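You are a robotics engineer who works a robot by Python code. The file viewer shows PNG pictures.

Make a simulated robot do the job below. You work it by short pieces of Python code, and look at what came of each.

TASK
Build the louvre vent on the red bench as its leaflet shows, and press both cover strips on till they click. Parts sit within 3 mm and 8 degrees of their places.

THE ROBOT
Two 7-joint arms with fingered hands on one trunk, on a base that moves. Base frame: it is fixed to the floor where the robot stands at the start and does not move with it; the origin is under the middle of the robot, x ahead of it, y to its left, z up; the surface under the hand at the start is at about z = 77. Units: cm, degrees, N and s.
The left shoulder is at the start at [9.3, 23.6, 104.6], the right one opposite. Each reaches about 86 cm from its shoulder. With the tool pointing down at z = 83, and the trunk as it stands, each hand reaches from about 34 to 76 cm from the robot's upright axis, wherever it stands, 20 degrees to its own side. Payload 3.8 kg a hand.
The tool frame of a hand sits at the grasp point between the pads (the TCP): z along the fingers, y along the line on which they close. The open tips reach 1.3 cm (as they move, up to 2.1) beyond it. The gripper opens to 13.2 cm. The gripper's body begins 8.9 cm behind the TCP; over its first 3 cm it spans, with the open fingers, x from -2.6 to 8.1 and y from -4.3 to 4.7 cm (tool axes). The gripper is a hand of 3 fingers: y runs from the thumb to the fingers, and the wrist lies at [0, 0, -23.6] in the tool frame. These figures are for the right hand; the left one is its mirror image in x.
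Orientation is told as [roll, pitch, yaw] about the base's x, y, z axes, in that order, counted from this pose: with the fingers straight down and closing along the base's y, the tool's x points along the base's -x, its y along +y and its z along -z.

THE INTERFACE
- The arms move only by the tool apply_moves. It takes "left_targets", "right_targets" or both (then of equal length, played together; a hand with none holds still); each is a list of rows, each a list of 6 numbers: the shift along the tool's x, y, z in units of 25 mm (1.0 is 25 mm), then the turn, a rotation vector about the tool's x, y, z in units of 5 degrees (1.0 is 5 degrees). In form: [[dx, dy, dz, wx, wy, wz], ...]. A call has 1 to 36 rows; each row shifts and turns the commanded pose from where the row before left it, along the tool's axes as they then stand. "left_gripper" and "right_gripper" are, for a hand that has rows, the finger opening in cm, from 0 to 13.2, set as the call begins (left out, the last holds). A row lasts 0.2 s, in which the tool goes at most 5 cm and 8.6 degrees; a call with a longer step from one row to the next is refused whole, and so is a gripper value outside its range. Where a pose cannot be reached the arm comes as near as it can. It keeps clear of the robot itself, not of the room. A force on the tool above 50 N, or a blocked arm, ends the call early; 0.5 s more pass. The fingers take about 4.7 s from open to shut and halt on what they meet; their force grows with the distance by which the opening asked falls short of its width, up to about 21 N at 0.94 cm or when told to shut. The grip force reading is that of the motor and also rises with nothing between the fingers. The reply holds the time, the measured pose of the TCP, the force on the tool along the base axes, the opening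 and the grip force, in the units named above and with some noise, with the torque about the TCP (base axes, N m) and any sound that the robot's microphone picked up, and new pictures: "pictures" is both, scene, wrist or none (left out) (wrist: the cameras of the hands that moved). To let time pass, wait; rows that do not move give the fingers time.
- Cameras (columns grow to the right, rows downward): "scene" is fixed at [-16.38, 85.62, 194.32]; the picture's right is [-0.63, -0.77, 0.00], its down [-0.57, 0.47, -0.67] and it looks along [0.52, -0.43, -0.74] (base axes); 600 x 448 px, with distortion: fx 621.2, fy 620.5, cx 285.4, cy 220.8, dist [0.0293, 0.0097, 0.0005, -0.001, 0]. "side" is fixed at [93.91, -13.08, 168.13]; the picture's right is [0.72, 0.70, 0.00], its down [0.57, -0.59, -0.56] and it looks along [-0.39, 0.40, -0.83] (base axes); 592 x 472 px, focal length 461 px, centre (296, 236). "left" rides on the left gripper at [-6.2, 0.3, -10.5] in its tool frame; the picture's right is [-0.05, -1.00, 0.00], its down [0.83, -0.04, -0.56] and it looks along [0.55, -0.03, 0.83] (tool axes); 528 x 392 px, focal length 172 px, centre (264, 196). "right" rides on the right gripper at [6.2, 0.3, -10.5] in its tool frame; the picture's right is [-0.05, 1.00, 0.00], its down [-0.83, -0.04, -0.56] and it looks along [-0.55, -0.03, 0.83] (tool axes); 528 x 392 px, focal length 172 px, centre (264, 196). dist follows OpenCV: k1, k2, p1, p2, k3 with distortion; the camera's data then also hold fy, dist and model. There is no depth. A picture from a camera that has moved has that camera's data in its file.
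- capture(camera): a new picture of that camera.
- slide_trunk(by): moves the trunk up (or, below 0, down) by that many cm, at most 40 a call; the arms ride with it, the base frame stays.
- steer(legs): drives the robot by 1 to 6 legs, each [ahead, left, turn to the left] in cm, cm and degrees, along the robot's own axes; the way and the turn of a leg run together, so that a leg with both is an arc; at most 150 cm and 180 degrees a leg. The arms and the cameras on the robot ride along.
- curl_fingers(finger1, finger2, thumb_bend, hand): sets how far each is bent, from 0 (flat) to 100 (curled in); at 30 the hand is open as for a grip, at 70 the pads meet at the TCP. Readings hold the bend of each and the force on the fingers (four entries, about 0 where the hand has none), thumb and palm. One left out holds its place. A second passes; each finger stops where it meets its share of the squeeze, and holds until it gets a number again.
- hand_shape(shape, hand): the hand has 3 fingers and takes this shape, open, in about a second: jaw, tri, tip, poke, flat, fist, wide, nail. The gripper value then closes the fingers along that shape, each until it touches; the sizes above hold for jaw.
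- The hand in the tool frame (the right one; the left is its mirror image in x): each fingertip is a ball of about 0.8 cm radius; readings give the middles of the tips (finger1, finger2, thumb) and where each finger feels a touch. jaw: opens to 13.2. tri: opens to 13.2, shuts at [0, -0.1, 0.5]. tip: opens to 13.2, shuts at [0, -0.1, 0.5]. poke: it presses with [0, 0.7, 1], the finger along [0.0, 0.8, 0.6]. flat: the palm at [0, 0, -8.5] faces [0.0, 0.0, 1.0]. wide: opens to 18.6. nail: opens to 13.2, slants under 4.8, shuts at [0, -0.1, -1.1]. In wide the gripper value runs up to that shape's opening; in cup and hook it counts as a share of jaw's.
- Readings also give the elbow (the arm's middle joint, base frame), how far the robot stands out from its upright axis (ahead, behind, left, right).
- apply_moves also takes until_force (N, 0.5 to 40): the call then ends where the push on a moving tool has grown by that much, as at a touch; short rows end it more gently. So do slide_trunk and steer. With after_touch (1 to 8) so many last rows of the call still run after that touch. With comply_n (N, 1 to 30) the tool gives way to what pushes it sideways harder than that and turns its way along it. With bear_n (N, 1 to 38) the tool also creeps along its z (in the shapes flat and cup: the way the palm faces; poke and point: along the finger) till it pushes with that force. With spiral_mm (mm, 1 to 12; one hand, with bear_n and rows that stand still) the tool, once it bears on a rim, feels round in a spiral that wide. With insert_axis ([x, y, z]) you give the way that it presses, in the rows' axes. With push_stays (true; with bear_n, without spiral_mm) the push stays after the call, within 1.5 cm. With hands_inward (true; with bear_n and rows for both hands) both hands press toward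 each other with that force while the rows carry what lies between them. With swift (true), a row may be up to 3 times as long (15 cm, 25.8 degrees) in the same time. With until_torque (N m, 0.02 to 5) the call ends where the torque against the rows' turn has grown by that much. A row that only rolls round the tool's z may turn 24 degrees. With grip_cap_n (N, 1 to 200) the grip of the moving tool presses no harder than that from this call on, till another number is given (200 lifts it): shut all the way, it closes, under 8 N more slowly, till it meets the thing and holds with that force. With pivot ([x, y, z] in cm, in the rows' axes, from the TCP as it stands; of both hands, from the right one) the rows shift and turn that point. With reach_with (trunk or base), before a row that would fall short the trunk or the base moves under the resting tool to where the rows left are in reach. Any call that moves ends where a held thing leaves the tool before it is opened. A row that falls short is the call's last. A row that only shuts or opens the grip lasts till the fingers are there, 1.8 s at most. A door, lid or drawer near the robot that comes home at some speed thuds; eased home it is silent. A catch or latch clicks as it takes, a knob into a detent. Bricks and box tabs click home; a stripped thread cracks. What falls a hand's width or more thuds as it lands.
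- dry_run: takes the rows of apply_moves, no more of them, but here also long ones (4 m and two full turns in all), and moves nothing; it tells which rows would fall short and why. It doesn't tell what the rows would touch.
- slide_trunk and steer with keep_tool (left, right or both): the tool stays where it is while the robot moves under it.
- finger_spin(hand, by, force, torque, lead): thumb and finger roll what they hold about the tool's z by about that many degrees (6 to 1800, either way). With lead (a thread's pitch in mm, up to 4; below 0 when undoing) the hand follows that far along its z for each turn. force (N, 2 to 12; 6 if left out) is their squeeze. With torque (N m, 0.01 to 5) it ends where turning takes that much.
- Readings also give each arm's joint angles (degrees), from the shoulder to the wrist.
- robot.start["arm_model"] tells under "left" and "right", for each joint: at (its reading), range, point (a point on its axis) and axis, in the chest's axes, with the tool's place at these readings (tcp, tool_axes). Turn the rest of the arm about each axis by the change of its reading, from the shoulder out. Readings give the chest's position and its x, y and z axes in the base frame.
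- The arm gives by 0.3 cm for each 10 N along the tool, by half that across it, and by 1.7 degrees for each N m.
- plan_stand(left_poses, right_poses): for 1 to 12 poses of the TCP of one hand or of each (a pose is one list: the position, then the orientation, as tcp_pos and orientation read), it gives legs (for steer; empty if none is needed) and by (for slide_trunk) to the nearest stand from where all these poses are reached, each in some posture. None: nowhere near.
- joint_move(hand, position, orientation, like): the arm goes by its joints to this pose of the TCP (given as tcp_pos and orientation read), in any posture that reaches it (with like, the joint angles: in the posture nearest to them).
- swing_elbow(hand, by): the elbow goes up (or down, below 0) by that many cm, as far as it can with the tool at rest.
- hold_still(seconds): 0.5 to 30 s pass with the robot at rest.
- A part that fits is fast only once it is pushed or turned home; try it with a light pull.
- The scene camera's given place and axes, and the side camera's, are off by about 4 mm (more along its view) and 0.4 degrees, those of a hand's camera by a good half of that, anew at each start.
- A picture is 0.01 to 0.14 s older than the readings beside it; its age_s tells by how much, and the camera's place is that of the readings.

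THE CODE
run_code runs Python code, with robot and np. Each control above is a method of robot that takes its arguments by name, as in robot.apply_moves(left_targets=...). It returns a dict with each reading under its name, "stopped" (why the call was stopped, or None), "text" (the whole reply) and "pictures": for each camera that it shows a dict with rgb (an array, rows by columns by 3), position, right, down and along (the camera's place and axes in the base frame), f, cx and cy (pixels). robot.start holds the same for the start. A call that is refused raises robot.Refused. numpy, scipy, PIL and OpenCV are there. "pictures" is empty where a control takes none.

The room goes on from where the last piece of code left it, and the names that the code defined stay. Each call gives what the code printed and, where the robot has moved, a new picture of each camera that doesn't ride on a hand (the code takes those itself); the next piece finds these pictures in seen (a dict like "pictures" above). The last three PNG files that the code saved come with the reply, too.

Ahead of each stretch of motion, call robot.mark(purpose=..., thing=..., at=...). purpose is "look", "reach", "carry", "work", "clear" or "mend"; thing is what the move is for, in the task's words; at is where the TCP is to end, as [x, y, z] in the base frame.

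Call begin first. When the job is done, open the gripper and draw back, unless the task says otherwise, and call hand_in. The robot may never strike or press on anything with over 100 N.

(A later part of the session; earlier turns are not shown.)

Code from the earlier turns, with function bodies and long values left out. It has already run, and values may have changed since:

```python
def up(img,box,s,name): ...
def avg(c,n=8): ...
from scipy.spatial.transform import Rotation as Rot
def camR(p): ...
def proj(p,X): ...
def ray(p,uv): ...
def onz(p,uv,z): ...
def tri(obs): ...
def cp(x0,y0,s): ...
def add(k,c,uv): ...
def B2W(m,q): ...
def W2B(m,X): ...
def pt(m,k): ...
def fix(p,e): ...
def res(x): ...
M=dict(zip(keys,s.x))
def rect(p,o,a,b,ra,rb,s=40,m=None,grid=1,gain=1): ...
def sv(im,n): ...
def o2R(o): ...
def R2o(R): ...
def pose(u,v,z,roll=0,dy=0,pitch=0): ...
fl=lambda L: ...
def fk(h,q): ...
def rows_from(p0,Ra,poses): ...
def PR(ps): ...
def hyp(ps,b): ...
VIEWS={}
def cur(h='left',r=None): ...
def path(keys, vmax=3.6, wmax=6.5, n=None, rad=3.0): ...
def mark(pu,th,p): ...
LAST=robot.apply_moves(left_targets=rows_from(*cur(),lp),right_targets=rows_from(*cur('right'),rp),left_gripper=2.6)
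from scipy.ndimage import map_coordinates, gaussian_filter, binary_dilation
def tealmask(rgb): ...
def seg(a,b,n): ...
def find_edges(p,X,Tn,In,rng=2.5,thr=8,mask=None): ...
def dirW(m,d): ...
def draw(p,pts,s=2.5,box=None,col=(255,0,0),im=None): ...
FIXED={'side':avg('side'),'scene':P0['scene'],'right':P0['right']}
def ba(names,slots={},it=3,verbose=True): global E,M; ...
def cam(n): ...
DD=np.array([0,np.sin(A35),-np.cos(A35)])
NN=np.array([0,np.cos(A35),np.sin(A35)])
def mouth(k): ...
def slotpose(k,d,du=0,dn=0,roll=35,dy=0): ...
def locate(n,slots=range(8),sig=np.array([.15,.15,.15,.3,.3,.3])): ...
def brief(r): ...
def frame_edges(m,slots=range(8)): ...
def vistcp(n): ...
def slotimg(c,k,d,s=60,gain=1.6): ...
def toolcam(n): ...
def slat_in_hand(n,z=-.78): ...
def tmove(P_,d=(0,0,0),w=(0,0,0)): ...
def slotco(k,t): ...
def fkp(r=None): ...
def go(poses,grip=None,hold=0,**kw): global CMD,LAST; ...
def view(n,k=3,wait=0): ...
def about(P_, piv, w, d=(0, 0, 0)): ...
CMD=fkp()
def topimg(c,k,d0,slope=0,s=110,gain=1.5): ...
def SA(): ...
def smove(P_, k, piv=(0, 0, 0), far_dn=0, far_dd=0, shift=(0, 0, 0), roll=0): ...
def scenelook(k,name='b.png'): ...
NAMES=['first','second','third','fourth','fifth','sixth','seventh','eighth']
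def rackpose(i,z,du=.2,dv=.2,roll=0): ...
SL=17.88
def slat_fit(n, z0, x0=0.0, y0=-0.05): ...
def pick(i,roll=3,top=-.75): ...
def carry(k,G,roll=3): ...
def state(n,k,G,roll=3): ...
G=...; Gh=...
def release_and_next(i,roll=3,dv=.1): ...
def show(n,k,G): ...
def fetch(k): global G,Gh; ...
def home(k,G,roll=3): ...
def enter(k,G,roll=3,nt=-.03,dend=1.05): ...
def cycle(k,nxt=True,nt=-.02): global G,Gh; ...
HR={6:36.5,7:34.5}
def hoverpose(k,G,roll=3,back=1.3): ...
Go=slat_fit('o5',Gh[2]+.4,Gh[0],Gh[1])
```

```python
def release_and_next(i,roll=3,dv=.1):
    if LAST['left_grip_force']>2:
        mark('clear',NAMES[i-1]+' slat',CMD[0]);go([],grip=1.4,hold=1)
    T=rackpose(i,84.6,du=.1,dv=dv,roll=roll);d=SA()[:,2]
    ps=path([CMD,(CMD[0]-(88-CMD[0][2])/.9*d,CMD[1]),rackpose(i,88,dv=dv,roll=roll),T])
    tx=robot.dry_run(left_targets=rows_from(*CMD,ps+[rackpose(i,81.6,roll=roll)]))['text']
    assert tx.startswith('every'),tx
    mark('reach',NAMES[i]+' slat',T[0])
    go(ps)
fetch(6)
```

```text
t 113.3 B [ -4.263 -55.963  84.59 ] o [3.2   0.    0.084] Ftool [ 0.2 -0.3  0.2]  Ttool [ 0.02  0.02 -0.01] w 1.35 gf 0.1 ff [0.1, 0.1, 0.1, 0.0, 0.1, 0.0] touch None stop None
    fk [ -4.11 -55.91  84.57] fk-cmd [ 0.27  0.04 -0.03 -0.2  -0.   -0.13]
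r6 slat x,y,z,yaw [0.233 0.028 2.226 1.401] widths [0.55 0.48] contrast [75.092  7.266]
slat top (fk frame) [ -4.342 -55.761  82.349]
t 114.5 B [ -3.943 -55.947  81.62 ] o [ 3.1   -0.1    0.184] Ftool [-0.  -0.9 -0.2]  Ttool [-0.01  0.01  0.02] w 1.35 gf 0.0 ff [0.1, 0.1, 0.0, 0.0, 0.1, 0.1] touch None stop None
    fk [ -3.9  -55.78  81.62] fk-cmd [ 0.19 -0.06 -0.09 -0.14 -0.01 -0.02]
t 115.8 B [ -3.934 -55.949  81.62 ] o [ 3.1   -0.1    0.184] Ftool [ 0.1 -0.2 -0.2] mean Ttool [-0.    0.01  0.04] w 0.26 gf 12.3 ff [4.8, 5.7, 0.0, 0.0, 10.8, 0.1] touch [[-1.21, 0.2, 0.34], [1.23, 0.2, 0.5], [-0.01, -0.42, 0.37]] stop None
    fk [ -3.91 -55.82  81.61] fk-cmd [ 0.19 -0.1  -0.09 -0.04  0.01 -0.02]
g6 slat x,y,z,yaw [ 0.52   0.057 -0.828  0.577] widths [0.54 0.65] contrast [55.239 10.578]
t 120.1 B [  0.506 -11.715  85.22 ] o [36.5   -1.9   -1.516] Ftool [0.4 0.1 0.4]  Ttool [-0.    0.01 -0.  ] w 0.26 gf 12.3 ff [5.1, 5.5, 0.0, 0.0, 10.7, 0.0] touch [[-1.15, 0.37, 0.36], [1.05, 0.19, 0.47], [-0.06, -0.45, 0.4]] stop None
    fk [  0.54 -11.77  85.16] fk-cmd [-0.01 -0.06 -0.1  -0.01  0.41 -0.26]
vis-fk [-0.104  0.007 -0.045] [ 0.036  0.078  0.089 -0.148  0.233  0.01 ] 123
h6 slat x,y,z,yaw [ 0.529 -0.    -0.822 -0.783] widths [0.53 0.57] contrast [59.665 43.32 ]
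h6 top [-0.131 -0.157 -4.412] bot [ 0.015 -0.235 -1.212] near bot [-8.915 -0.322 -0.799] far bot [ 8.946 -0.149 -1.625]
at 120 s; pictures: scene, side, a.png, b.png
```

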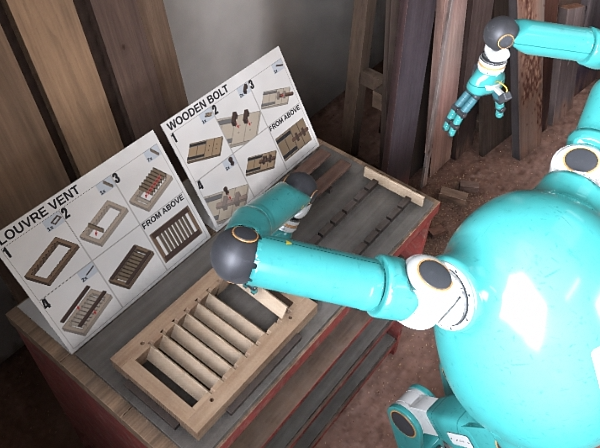

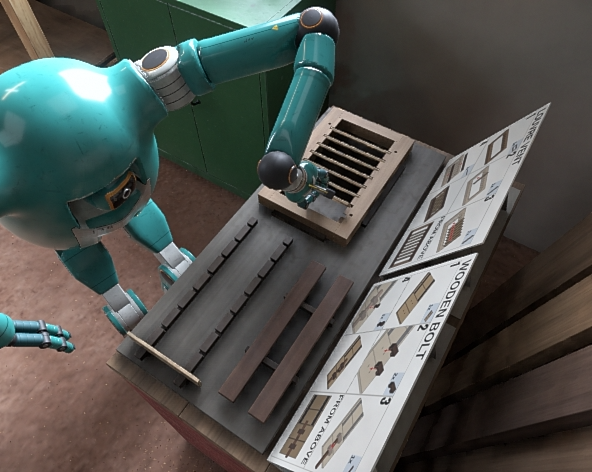

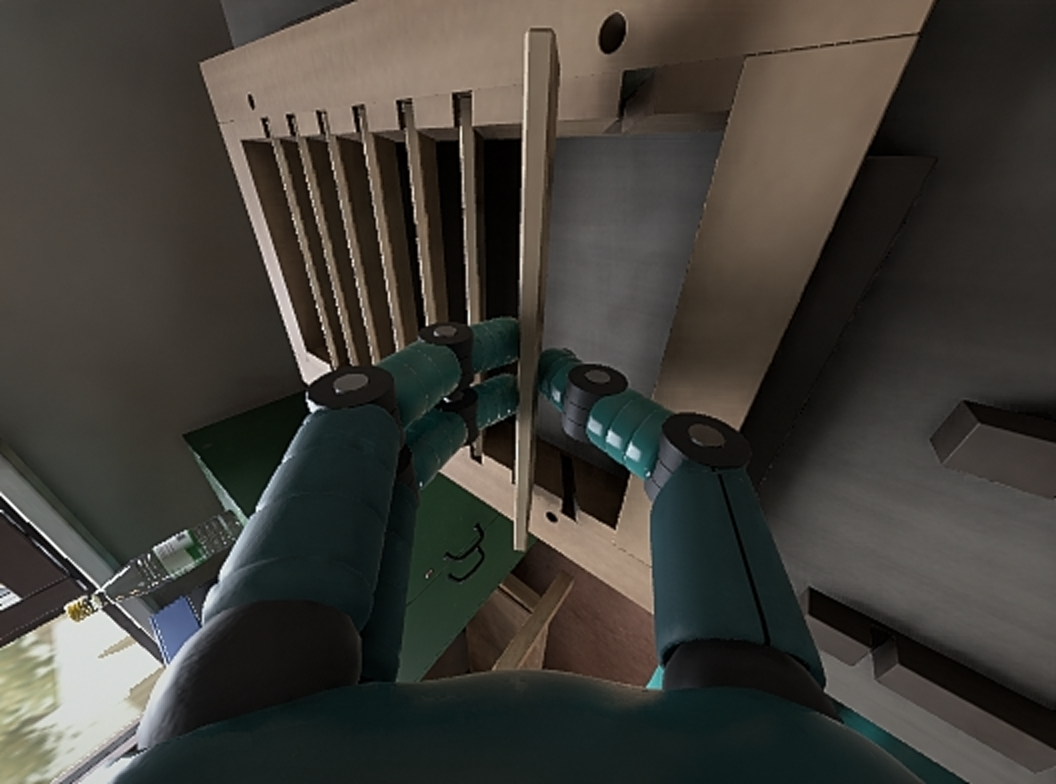

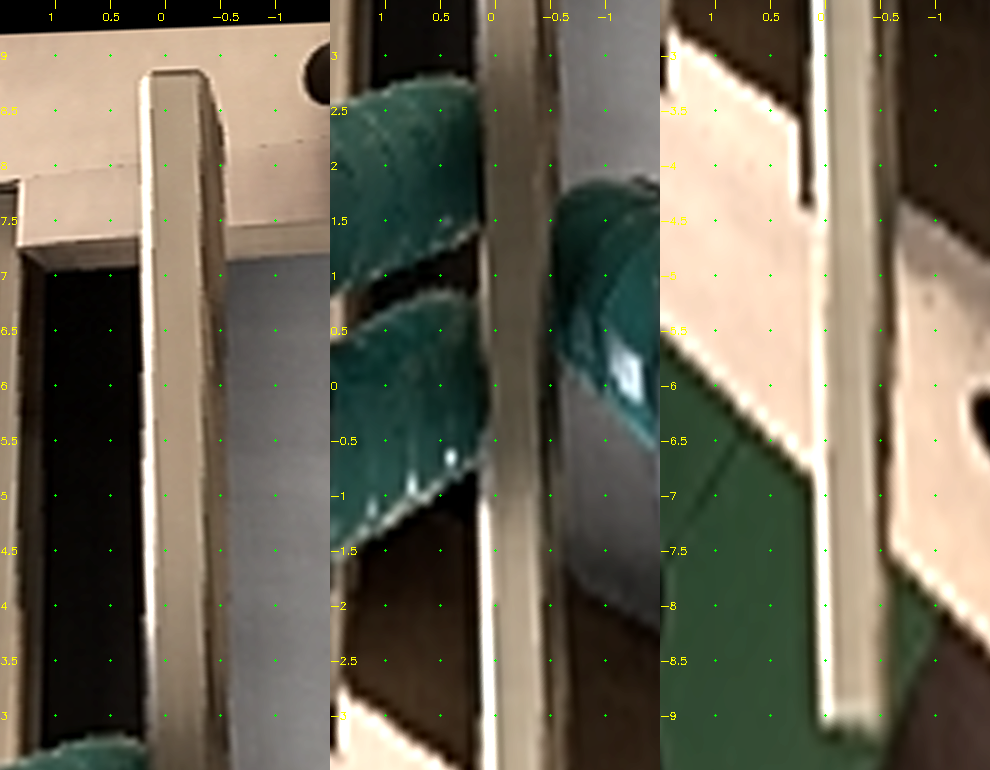

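```python
def inhand_roll(n,G):
    c=toolcam(n);g=c['rgb'][...,0].astype(float)
    xs=np.linspace(-6,-3.2,20)+G[0];ys=np.arange(-1,.6,.01)
    X=np.stack(np.broadcast_arrays(xs[:,None],(G[1]+np.radians(G[3])*(xs-G[0]))[:,None]+ys[None,:],G[2]),-1);q=proj(c,X)-.5
    pr=map_coordinates(g,[q[...,1],q[...,0]],order=3).mean(0)
    pb=map_coordinates(c['rgb'][...,2].astype(float),[q[...,1],q[...,0]],order=3).mean(0)
    print(n,' '.join(f'{y:.2f}:{a:.0f}/{a-b:.0f}' for y,a,b in list(zip(ys,pr,pb))[36:142:4]))
    yc=c['position'][1]-(G[1]+np.radians(G[3])*(c['position'][0]-G[0]));h=G[2]-c['position'][2]
    print('  roll for edge at',{e:round(-np.degrees((yc+(e-yc)*(h+3.12)/h+.3)/3.12),1) for e in (-.3,-.35,-.4,-.45,-.5)})
inhand_roll('h6',Gh)
inhand_roll('h5',[0.407,-0.027,-0.676,-0.536]);inhand_roll('h4',[0.454,0.034,-0.876,-0.371]);inhand_roll('h3',[0.176,-0.019,-0.71,-0.577]);inhand_roll('h1',[0.244,0.058,-0.988,0.124])
```

```text
h6 -0.64:73/3 -0.60:71/3 -0.56:70/4 -0.52:72/6 -0.48:71/10 -0.44:65/16 -0.40:63/21 -0.36:66/23 -0.32:60/23 -0.28:52/24 -0.24:78/25 -0.20:111/27 -0.16:109/28 -0.12:104/29 -0.08:106/29 -0.04:107/29 0.00:107/29 0.04:107/29 0.08:107/28 0.12:106/28 0.16:96/27 0.20:119/24 0.24:182/21 0.28:149/16 0.32:44/11 0.36:4/6 0.40:7/4
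  roll for edge at {-0.3: np.float64(2.6), -0.35: np.float64(3.9), -0.4: np.float64(5.1), -0.45: np.float64(6.3), -0.5: np.float64(7.5)}
h5 -0.64:61/5 -0.60:58/5 -0.56:57/5 -0.52:57/6 -0.48:56/6 -0.44:54/7 -0.40:53/8 -0.36:54/11 -0.32:53/16 -0.28:53/20 -0.24:83/23 -0.20:111/24 -0.16:106/25 -0.12:102/26 -0.08:103/26 -0.04:104/26 0.00:102/26 0.04:101/26 0.08:103/26 0.12:99/25 0.16:89/24 0.20:127/21 0.24:194/18 0.28:155/14 0.32:48/10 0.36:4/5 0.40:5/3
  roll for edge at {-0.3: np.float64(2.9), -0.35: np.float64(4.2), -0.4: np.float64(5.4), -0.45: np.float64(6.6), -0.5: np.float64(7.8)}
h4 -0.64:62/4 -0.60:60/5 -0.56:61/5 -0.52:60/5 -0.48:58/6 -0.44:57/7 -0.40:56/10 -0.36:56/14 -0.32:51/17 -0.28:46/19 -0.24:73/22 -0.20:111/25 -0.16:112/27 -0.12:107/28 -0.08:108/28 -0.04:108/29 0.00:109/29 0.04:109/29 0.08:109/30 0.12:108/29 0.16:99/28 0.20:122/25 0.24:182/21 0.28:148/16 0.32:43/10 0.36:2/4 0.40:5/3
  roll for edge at {-0.3: np.float64(2.8), -0.35: np.float64(4.0), -0.4: np.float64(5.2), -0.45: np.float64(6.4), -0.5: np.float64(7.6)}
h3 -0.64:58/5 -0.60:54/5 -0.56:51/5 -0.52:51/5 -0.48:50/6 -0.44:48/6 -0.40:44/8 -0.36:44/11 -0.32:53/15 -0.28:59/20 -0.24:87/24 -0.20:120/27 -0.16:118/28 -0.12:113/29 -0.08:114/29 -0.04:115/29 0.00:114/29 0.04:114/29 0.08:115/29 0.12:114/29 0.16:104/27 0.20:132/25 0.24:199/21 0.28:167/17 0.32:57/11 0.36:4/6 0.40:5/3
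  roll for edge at {-0.3: np.float64(2.9), -0.35: np.float64(4.1), -0.4: np.float64(5.3), -0.45: np.float64(6.5), -0.5: np.float64(7.7)}
h1 -0.64:67/3 -0.60:66/4 -0.56:66/4 -0.52:66/4 -0.48:65/4 -0.44:65/5 -0.40:66/7 -0.36:63/12 -0.32:57/17 -0.28:57/21 -0.24:89/25 -0.20:128/27 -0.16:125/29 -0.12:119/30 -0.08:121/30 -0.04:121/30 0.00:120/30 0.04:120/30 0.08:120/30 0.12:119/30 0.16:110/29 0.20:131/27 0.24:187/23 0.28:146/17 0.32:40/12 0.36:5/7 0.40:10/4
  roll for edge at {-0.3: np.float64(3.0), -0.35: np.float64(4.2), -0.4: np.float64(5.4), -0.45: np.float64(6.6), -0.5: np.float64(7.9)}
at 120 s; pictures: none, as the robot has not moved
```

```python
def enter(k,G,roll=3,nt=-.03,dend=1.05,droll=0):
    top,bot,x=state(f'h{k}',k,G,roll);nb=bot+x*SL/2
    off=slotco(k,CMD[0])-slotco(k,vistcp(f'h{k}')[0])
    yaw=np.degrees(x[1]);pit=np.degrees(np.arcsin(x[2]));dn=nt-nb[1];du=-8.97-nb[0];du0=-8.78-nb[0];C0=CMD
    st=[(0,du0,nb[2]+.2),(0,du0,-.2),(0,du0,.15),(0,du0+(du-du0)*.4,.4),(.05,du,.47),(.3,du,.52),(.6,du,.58),(.9,du+.01,.7),(1,du+.04,min(dend,1.05))]
    if dend>1.05: st.append((1,du+.04,dend))
    ps=[smove(C0,k,nb+off,yaw,pit*f,(u,dn,d-nb[2]),droll) for f,u,d in st]
    mark('carry',NAMES[k]+' slat',ps[-1][0]);go(ps)
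    view(f'e{k}');locate(f'e{k}',range(k+1,8));G2=slat_fit(f'e{k}',G[2],G[0],G[1]);state(f'e{k}',k,G,roll);return G2
G2=enter(6,Gh,roll=6.3,nt=-.04,dend=1.5,droll=2)
show('e6',6,Gh);scenelook(6,'c.png')
```

```text
h6 top [-0.131 -0.157 -4.412] bot [ 0.015 -0.419 -1.207] near bot [-8.916 -0.506 -0.794] far bot [ 8.946 -0.333 -1.62 ]
t 122.4 B [  0.457 -10.051  83.21 ] o [38.6    0.2   -0.916] Ftool [ 5.5 -0.4 -3.1]  Ttool [ 0.01 -0.02 -0.03] w 0.25 gf 12.1 ff [6.0, 5.4, 0.0, 0.0, 12.4, 0.1] touch [[-1.22, 0.17, 0.39], [1.05, 0.18, 0.53], [-0.04, -0.39, 0.39]] stop None
    fk [  0.56 -10.02  83.21] fk-cmd [-0.1  -0.1   0.01 -0.27 -0.09 -0.15]
e6 slat x,y,z,yaw [ 0.502  0.222 -0.567  0.742] widths [0.63 0.65] contrast [65.878 30.768]
e6 top [-0.062  0.155 -1.834] bot [-0.036  0.017  1.382] near bot [-8.976  0.045  1.468] far bot [ 8.904 -0.011  1.295]
at 122 s; pictures: scene, side, a.png, b.png, c.png
```

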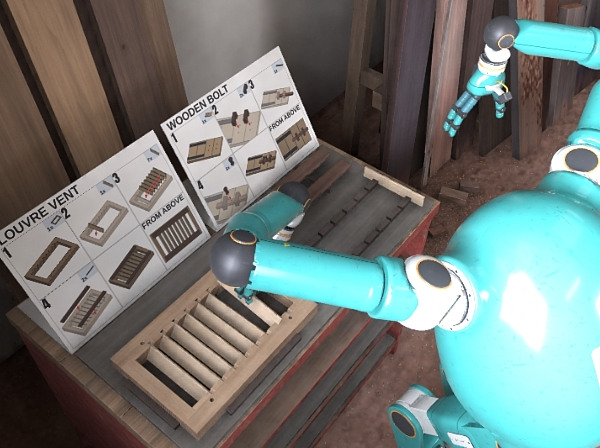

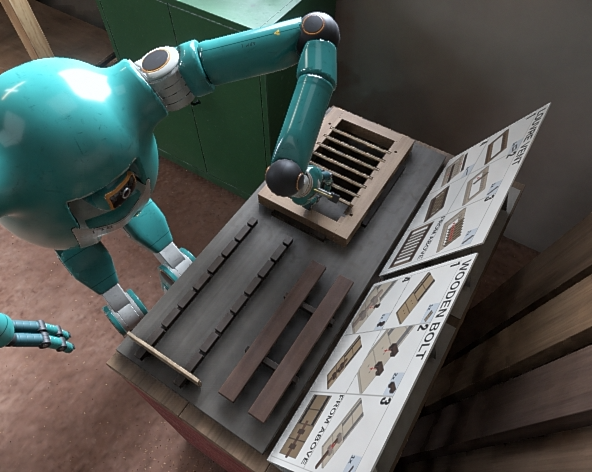

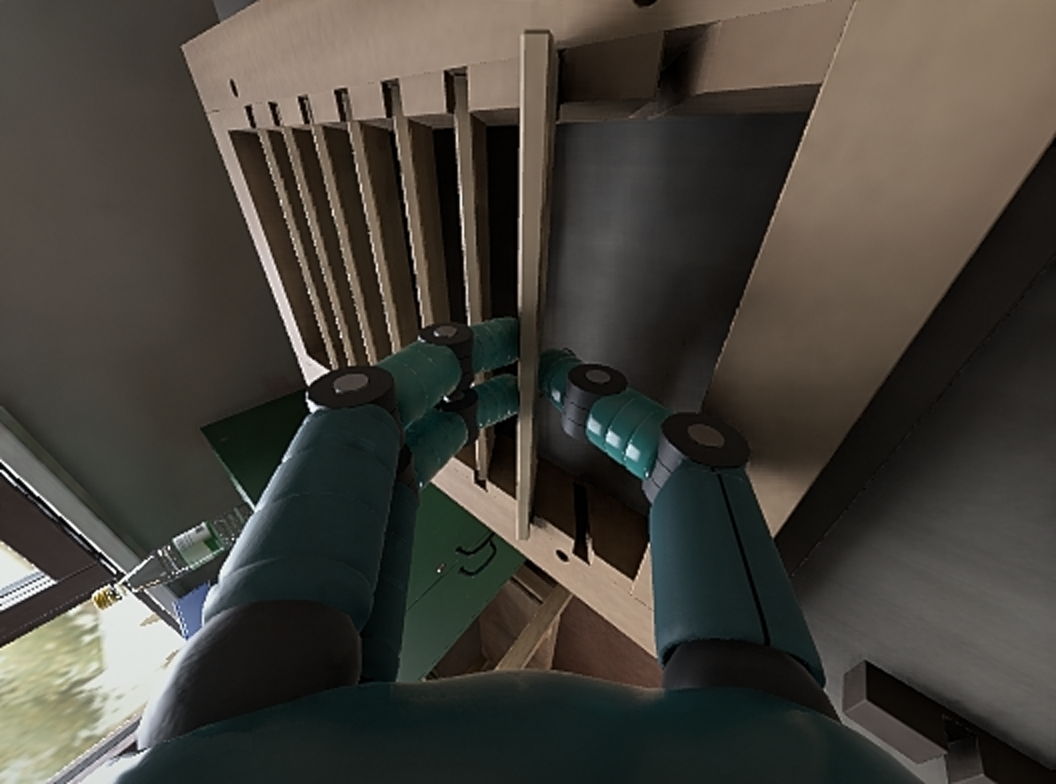

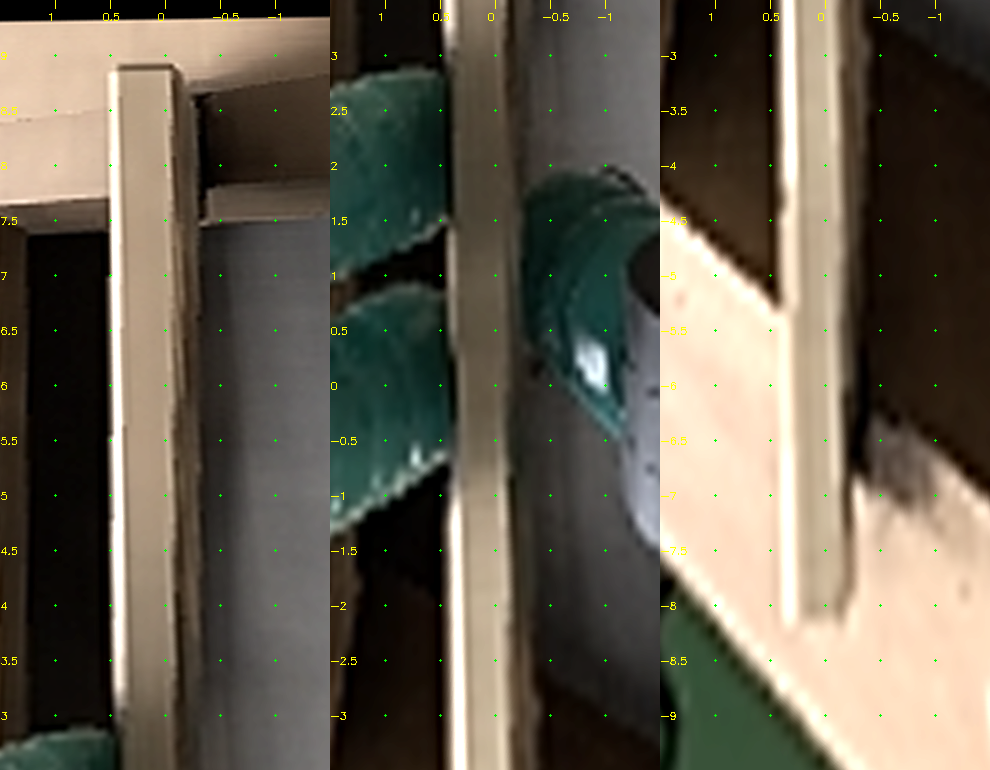

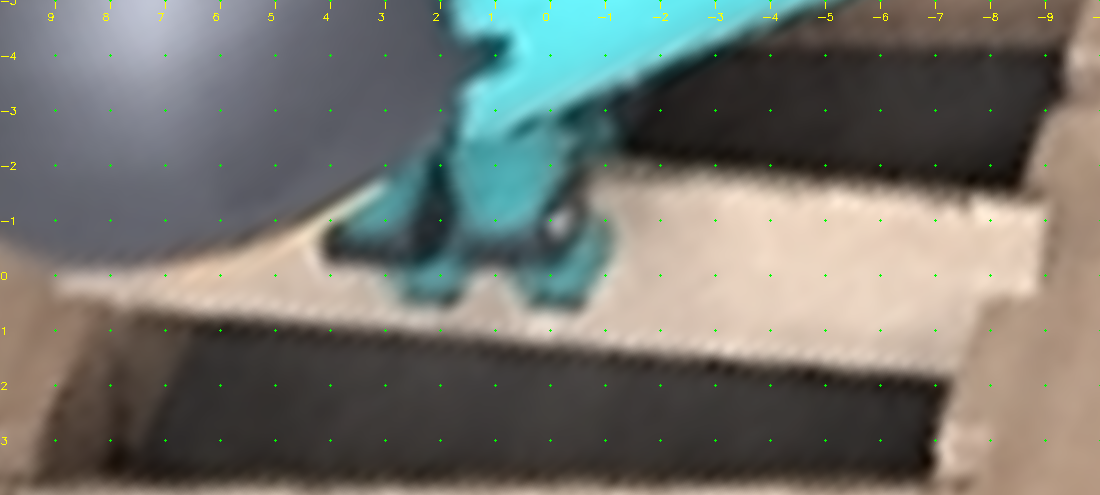

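```python
C0=CMD
ps=[smove(C0,6,(0,0,.5),-.2,a,(u,-.06,s)) for a,u,s in [(.2,-.12,-.1),(1,-.14,-.1),(2,-.12,0),(2.6,-.1,.15)]]
mark('mend','seventh slat',ps[-1][0])
go(ps,hold=2)
view('e6');locate('e6',range(7,8));G2=slat_fit('e6',Gh[2],Gh[0],Gh[1]);state('e6',6,Gh,6.3)
show('e6',6,Gh);scenelook(6,'c.png')
```

```text
t 123.6 B [ 0.642 -9.946 83.11 ] o [38.5    2.7    0.484] Ftool [ 0.2 -0.1  0.2] mean Ttool [-0.01  0.   -0.04] w 0.25 gf 11.7 ff [5.5, 5.7, 0.0, 0.0, 11.3, 0.1] touch [[-1.15, 0.15, 0.4], [1.04, 0.24, 0.53], [0.0, -0.38, 0.38]] stop None
    fk [ 0.66 -9.98 82.93] fk-cmd [ 0.03 -0.11 -0.09 -0.19  0.29  0.01]
e6 slat x,y,z,yaw [ 0.5   -0.031 -0.696 -1.113] widths [0.58 0.57] contrast [49.919 20.96 ]
e6 top [ 0.084  0.04  -1.639] bot [-0.057 -0.1    1.574] near bot [-8.99  -0.021  1.197] far bot [ 8.875 -0.179  1.951]
at 124 s; pictures: scene, side, a.png, b.png, c.png
```

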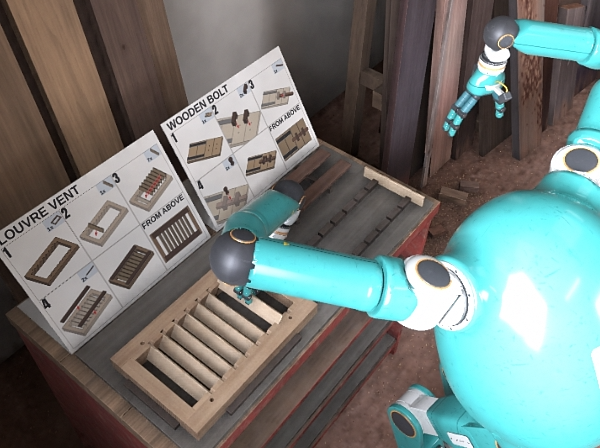

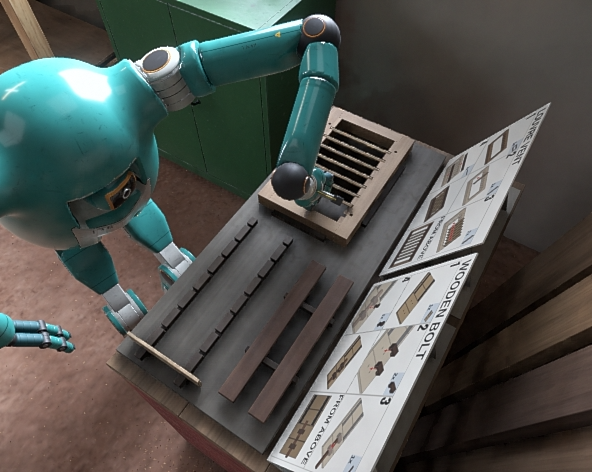

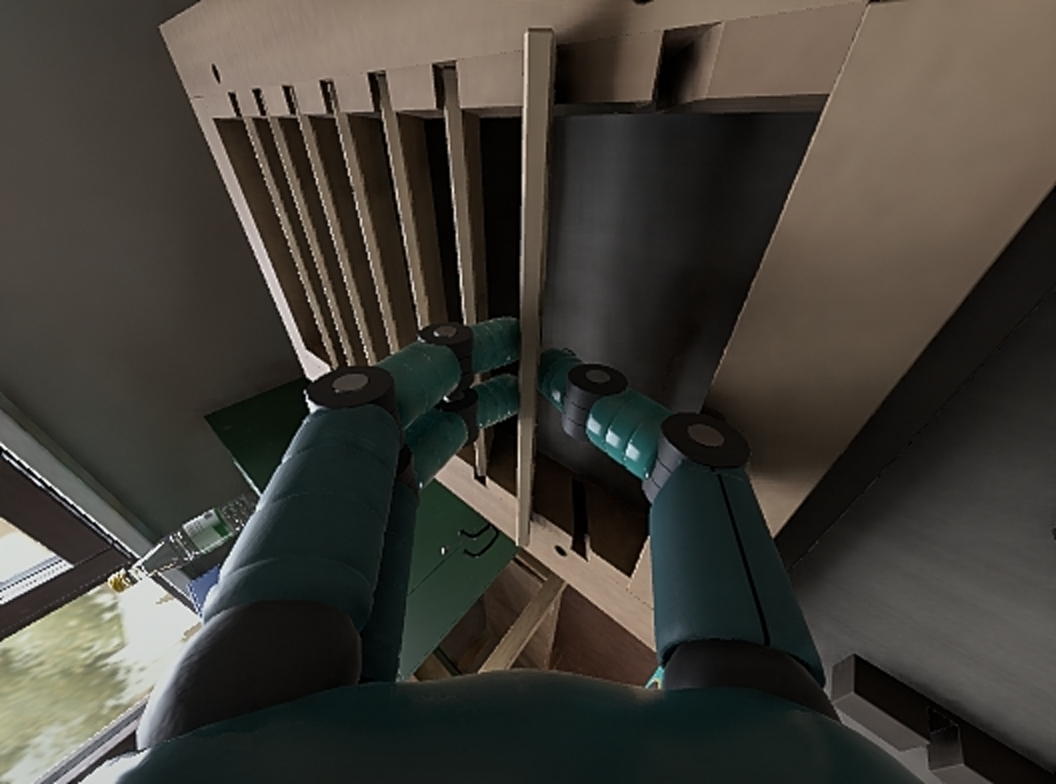

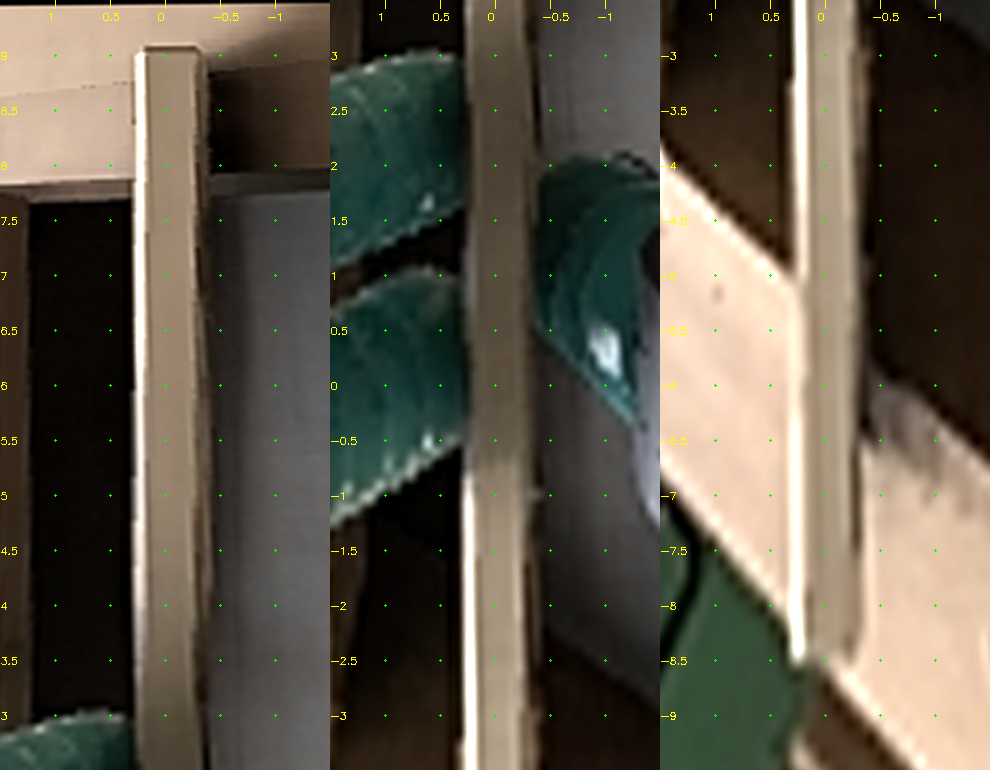

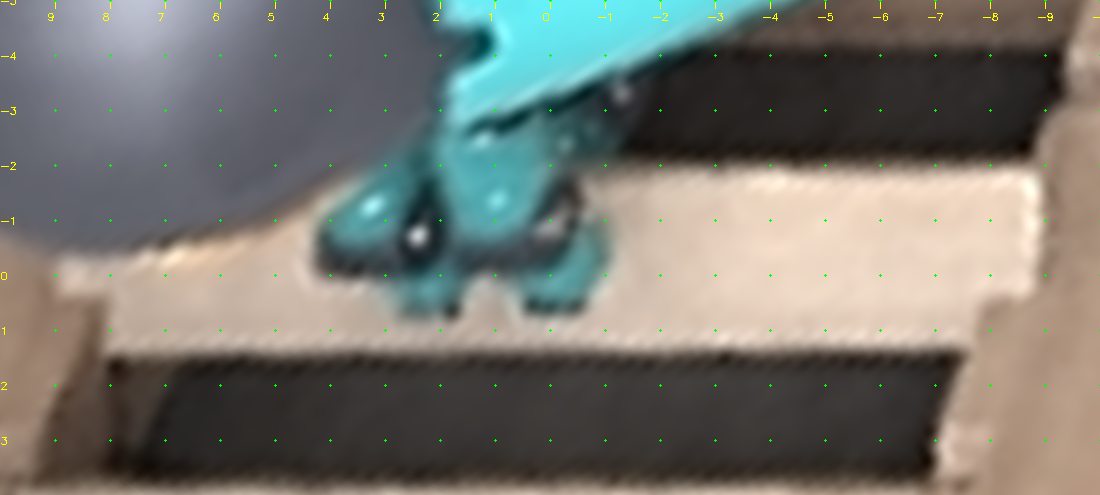

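```python
mark('clear','seventh slat',CMD[0])
go([],grip=1.3,hold=1)
view('o6');locate('o6',range(7,8));Go=slat_fit('o6',Gh[2]+2.1,Gh[0],Gh[1]-.15);state('o6',6,Go);show('o6',6,Go);scenelook(6,'c.png')
```

```text
t 124.7 B [ 0.656 -9.929 83.11 ] o [38.5    2.6    0.484] Ftool [0.2 0.2 0. ] mean Ttool [ 0.13 -0.    0.03] w 1.33 gf 0.0 ff [0.0, 0.1, 0.0, 0.0, 3.2, 0.0] touch [None, None, [-0.05, -4.61, -2.71]] stop None
    fk [ 0.67 -9.96 82.98] fk-cmd [ 0.05 -0.1  -0.03 -0.1   0.26  0.  ]
o6 slat x,y,z,yaw [0.45  0.087 1.705 1.937] widths [0.63 0.65] contrast [33.487  5.816]
o6 top [0.08  0.32  0.881] bot [-0.055  0.36   4.082] near bot [-8.978  0.856  3.684] far bot [ 8.867 -0.136  4.48 ]
at 125 s; pictures: scene, side, a.png, b.png, c.png
```

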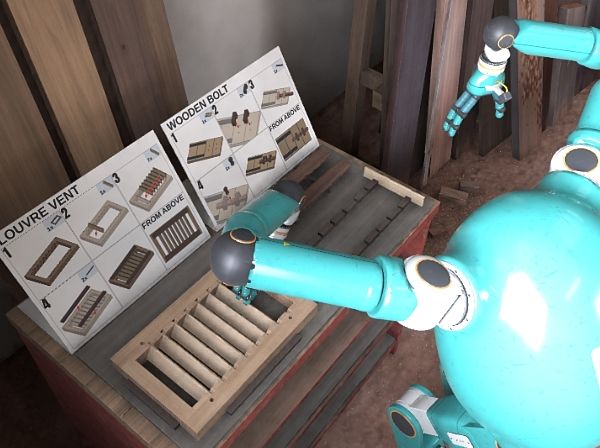

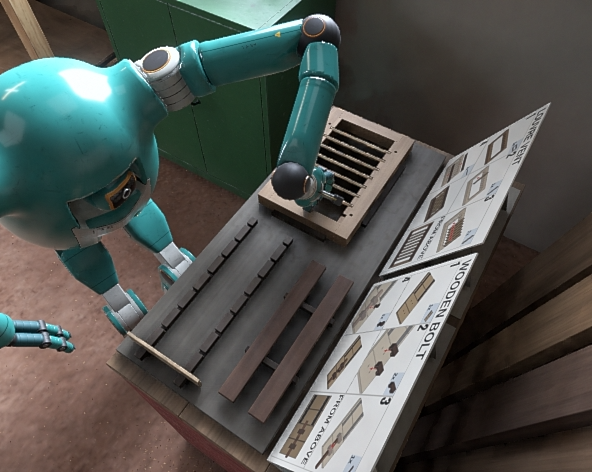

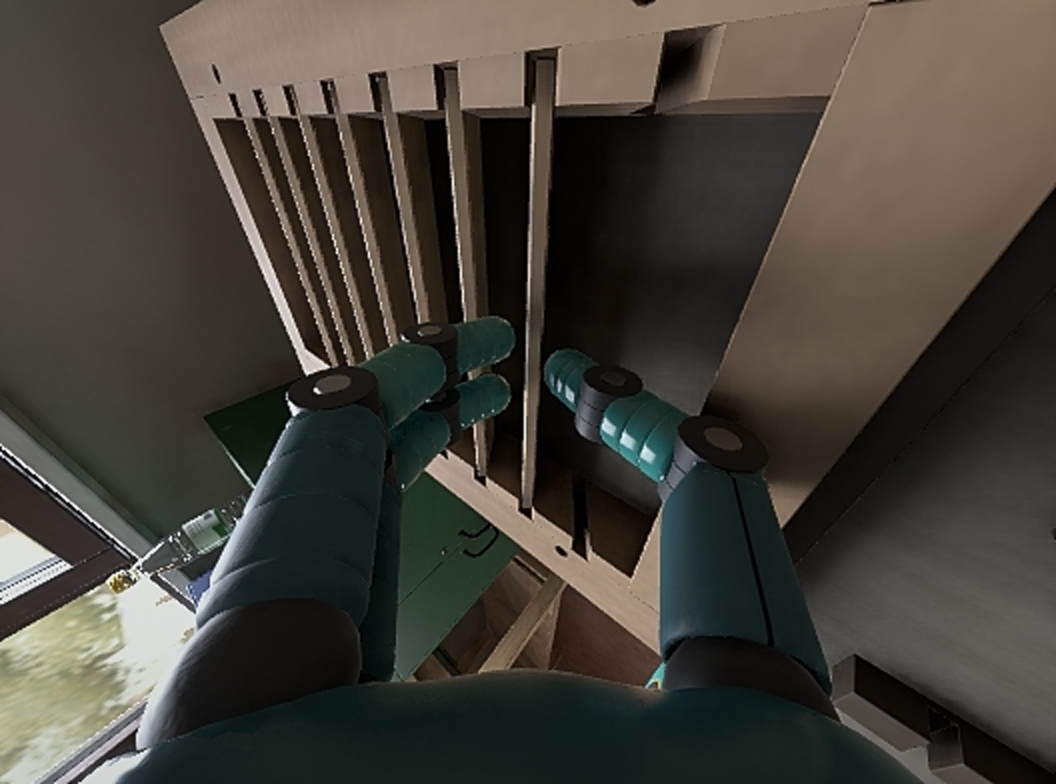

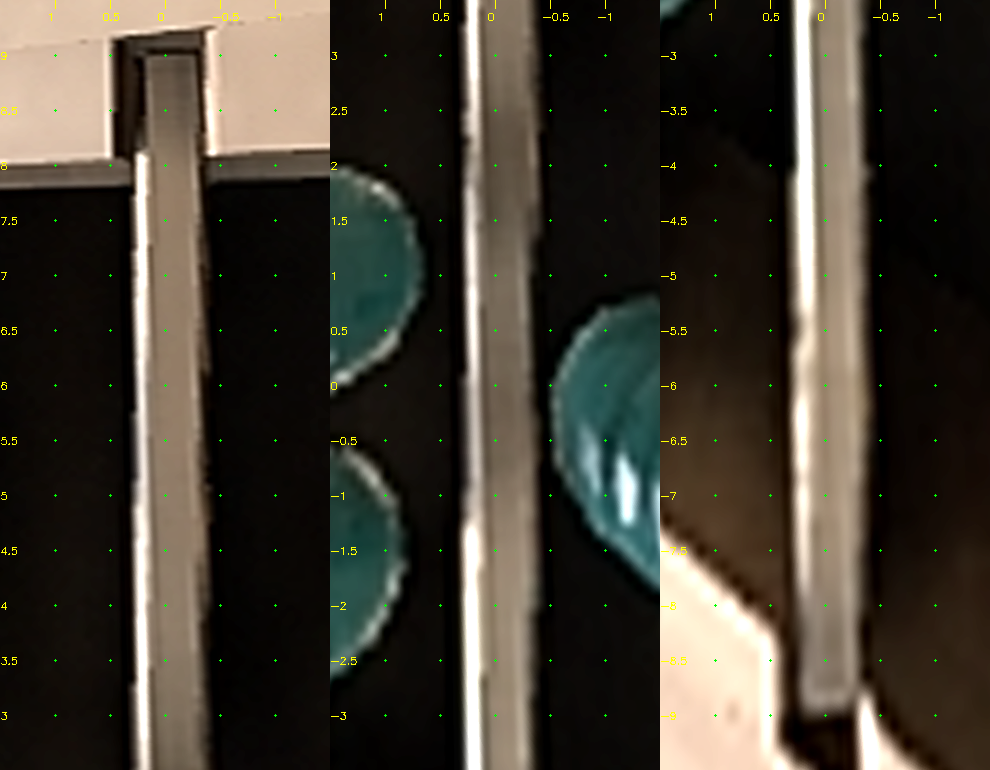

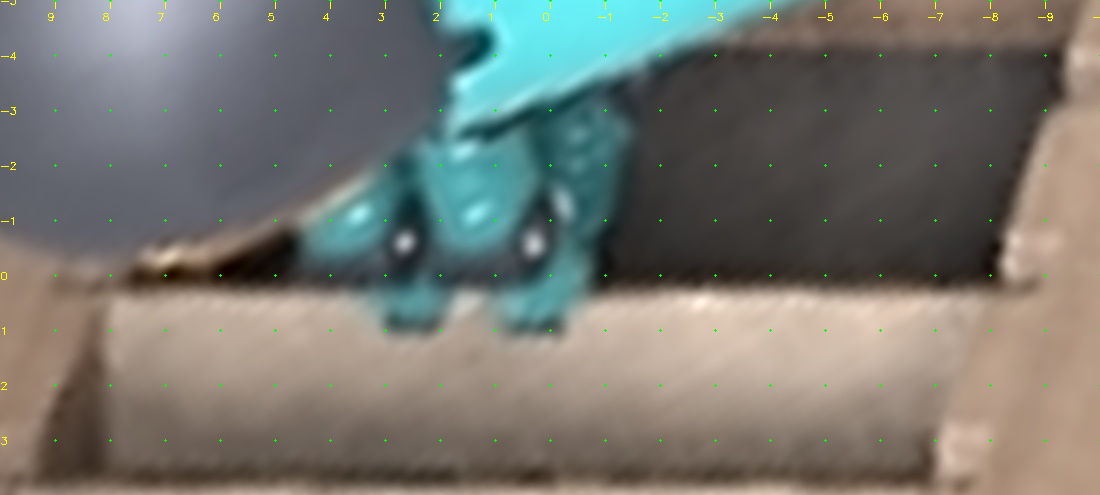

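```python
release_and_next(7,roll=-4,dv=.25)
view('r7');s=slat_fit('r7',fkp()[0][2]-82.38,.2)
sv(draw(VIEWS['r7'][0],proj(toolcam('r7'),[[s[0]+x,s[1]+np.radians(s[3])*x+d,s[2]] for x in np.linspace(-SL/2,SL/2,15) for d in (-.3,.3)]),4,(180,0,360,280)),'a.png')
```

```text
t 128.7 B [ -4.036 -61.01   84.41 ] o [-4.     0.2    0.284] Ftool [-0.2 -0.6 -0.2]  Ttool [ 0.01 -0.06 -0.01] w 1.23 gf 0.0 ff [0.0, 0.1, 0.0, 0.0, 0.0, 0.0] touch None stop None
    fk [ -4.22 -60.97  84.3 ] fk-cmd [ 0.16 -0.17 -0.3   0.04  0.21 -0.22]
r7 slat x,y,z,yaw [0.393 0.13  2.013 0.495] widths [0.56 0.55] contrast [84.089 15.431]
at 129 s; pictures: scene, side, a.png
```

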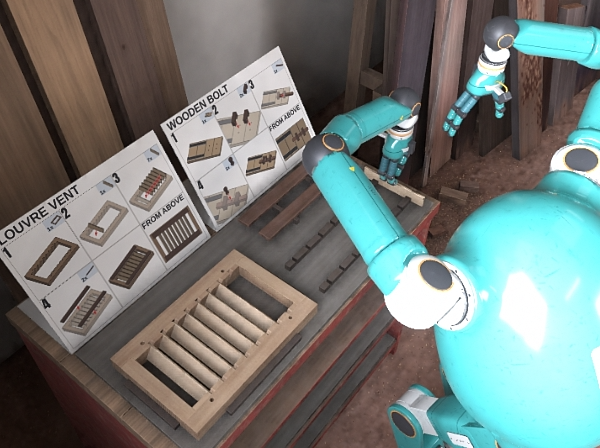

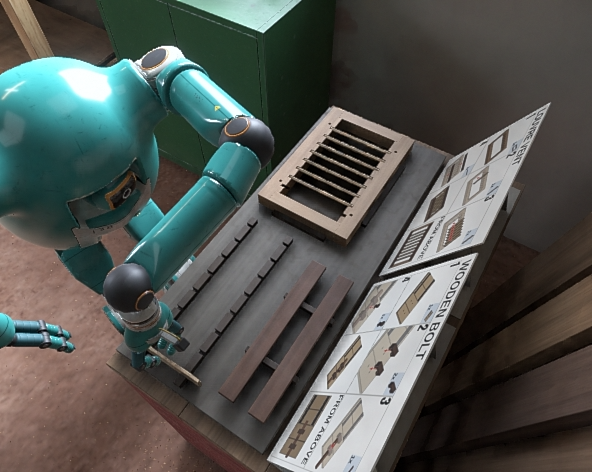

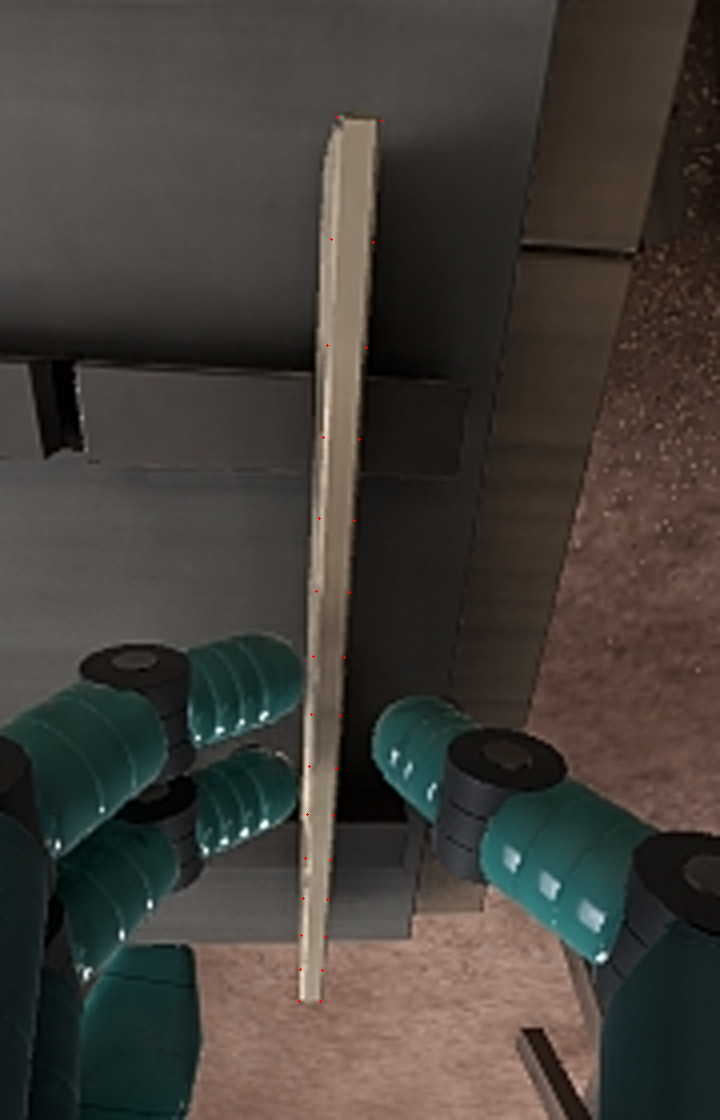

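```python
FIXED['scene7']=avg('scene');FIXED['side7']=avg('side');F7={k:FIXED.pop(k) for k in ('scene7','side7')}
T=tmove(CMD,(.09,.2,2.62),(0,0,.3))
mark('reach','eighth slat',T[0])
go(path([CMD,T],vmax=1.6),grip=1.4)
go([],grip=0,hold=1,grip_cap_n=12)
view('g7');G=slat_fit('g7',-.55,.3,-.1)
sv(draw(VIEWS['g7'][0],[],4,(180,0,360,280)),'c.png')
HR[7]=29.5
if sum(LAST['left_finger forces'])>16 and G[2]<-.35:
    carry(7,G,roll=-4);Gh=slat_fit('h7',G[2],G[0],G[1]);state('h7',7,Gh,-4);show('h7',7,Gh)
```

```text
t 129.7 B [ -4.23  -60.807  81.77 ] o [-4.1    0.1    0.284] Ftool [ 0.7  0.  -0.1]  Ttool [-0.    0.01 -0.01] w 1.26 gf 0.0 ff [0.1, 0.0, 0.0, 0.1, 0.0, 0.0] touch None stop None
    fk [ -4.24 -60.8   81.73] fk-cmd [ 0.23 -0.01 -0.24  0.06  0.04 -0.56]
t 131.0 B [ -4.232 -60.817  81.79 ] o [-4.1    0.1    0.284] Ftool [ 0.3 -0.2 -0.1] mean Ttool [-0.    0.02  0.01] w 0.13 gf 11.9 ff [5.1, 6.2, 0.1, 0.1, 11.6, 0.1] touch [[-1.05, 0.4, 0.52], [1.16, 0.51, 0.45], [0.04, -0.13, 0.41]] stop None
    fk [ -4.27 -60.86  81.79] fk-cmd [ 0.2  -0.07 -0.18  0.15  0.07 -0.55]
g7 slat x,y,z,yaw [ 0.24   0.076 -0.589  0.165] widths [0.55 0.5 ] contrast [60.263 19.971]
t 135.5 B [  0.336 -15.456  85.39 ] o [29.8   -2.1   -1.616] Ftool [ 0.3  0.1 -0.2]  Ttool [-0.04  0.    0.04] w 0.13 gf 12.5 ff [5.6, 5.9, 0.0, 0.1, 11.6, 0.0] touch [[-1.23, 0.43, 0.5], [1.11, 0.38, 0.53], [0.01, -0.13, 0.45]] stop None
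    fk [  0.21 -15.43  85.26] fk-cmd [-0.04 -0.11 -0.15 -0.14  0.32 -0.44]
vis-fk [0.032 0.001 0.054] [ 0.     0.006 -0.056 -0.101  0.172 -0.008] 124
h7 slat x,y,z,yaw [ 0.25   0.084 -0.589 -0.124] widths [0.54 0.57] contrast [46.997 44.193]
h7 top [-0.038 -0.105 -4.493] bot [ 0.115 -0.177 -1.29 ] near bot [-8.815 -0.174 -0.865] far bot [ 9.045 -0.18  -1.714]
at 136 s; pictures: scene, side, c.png, a.png, b.png
```

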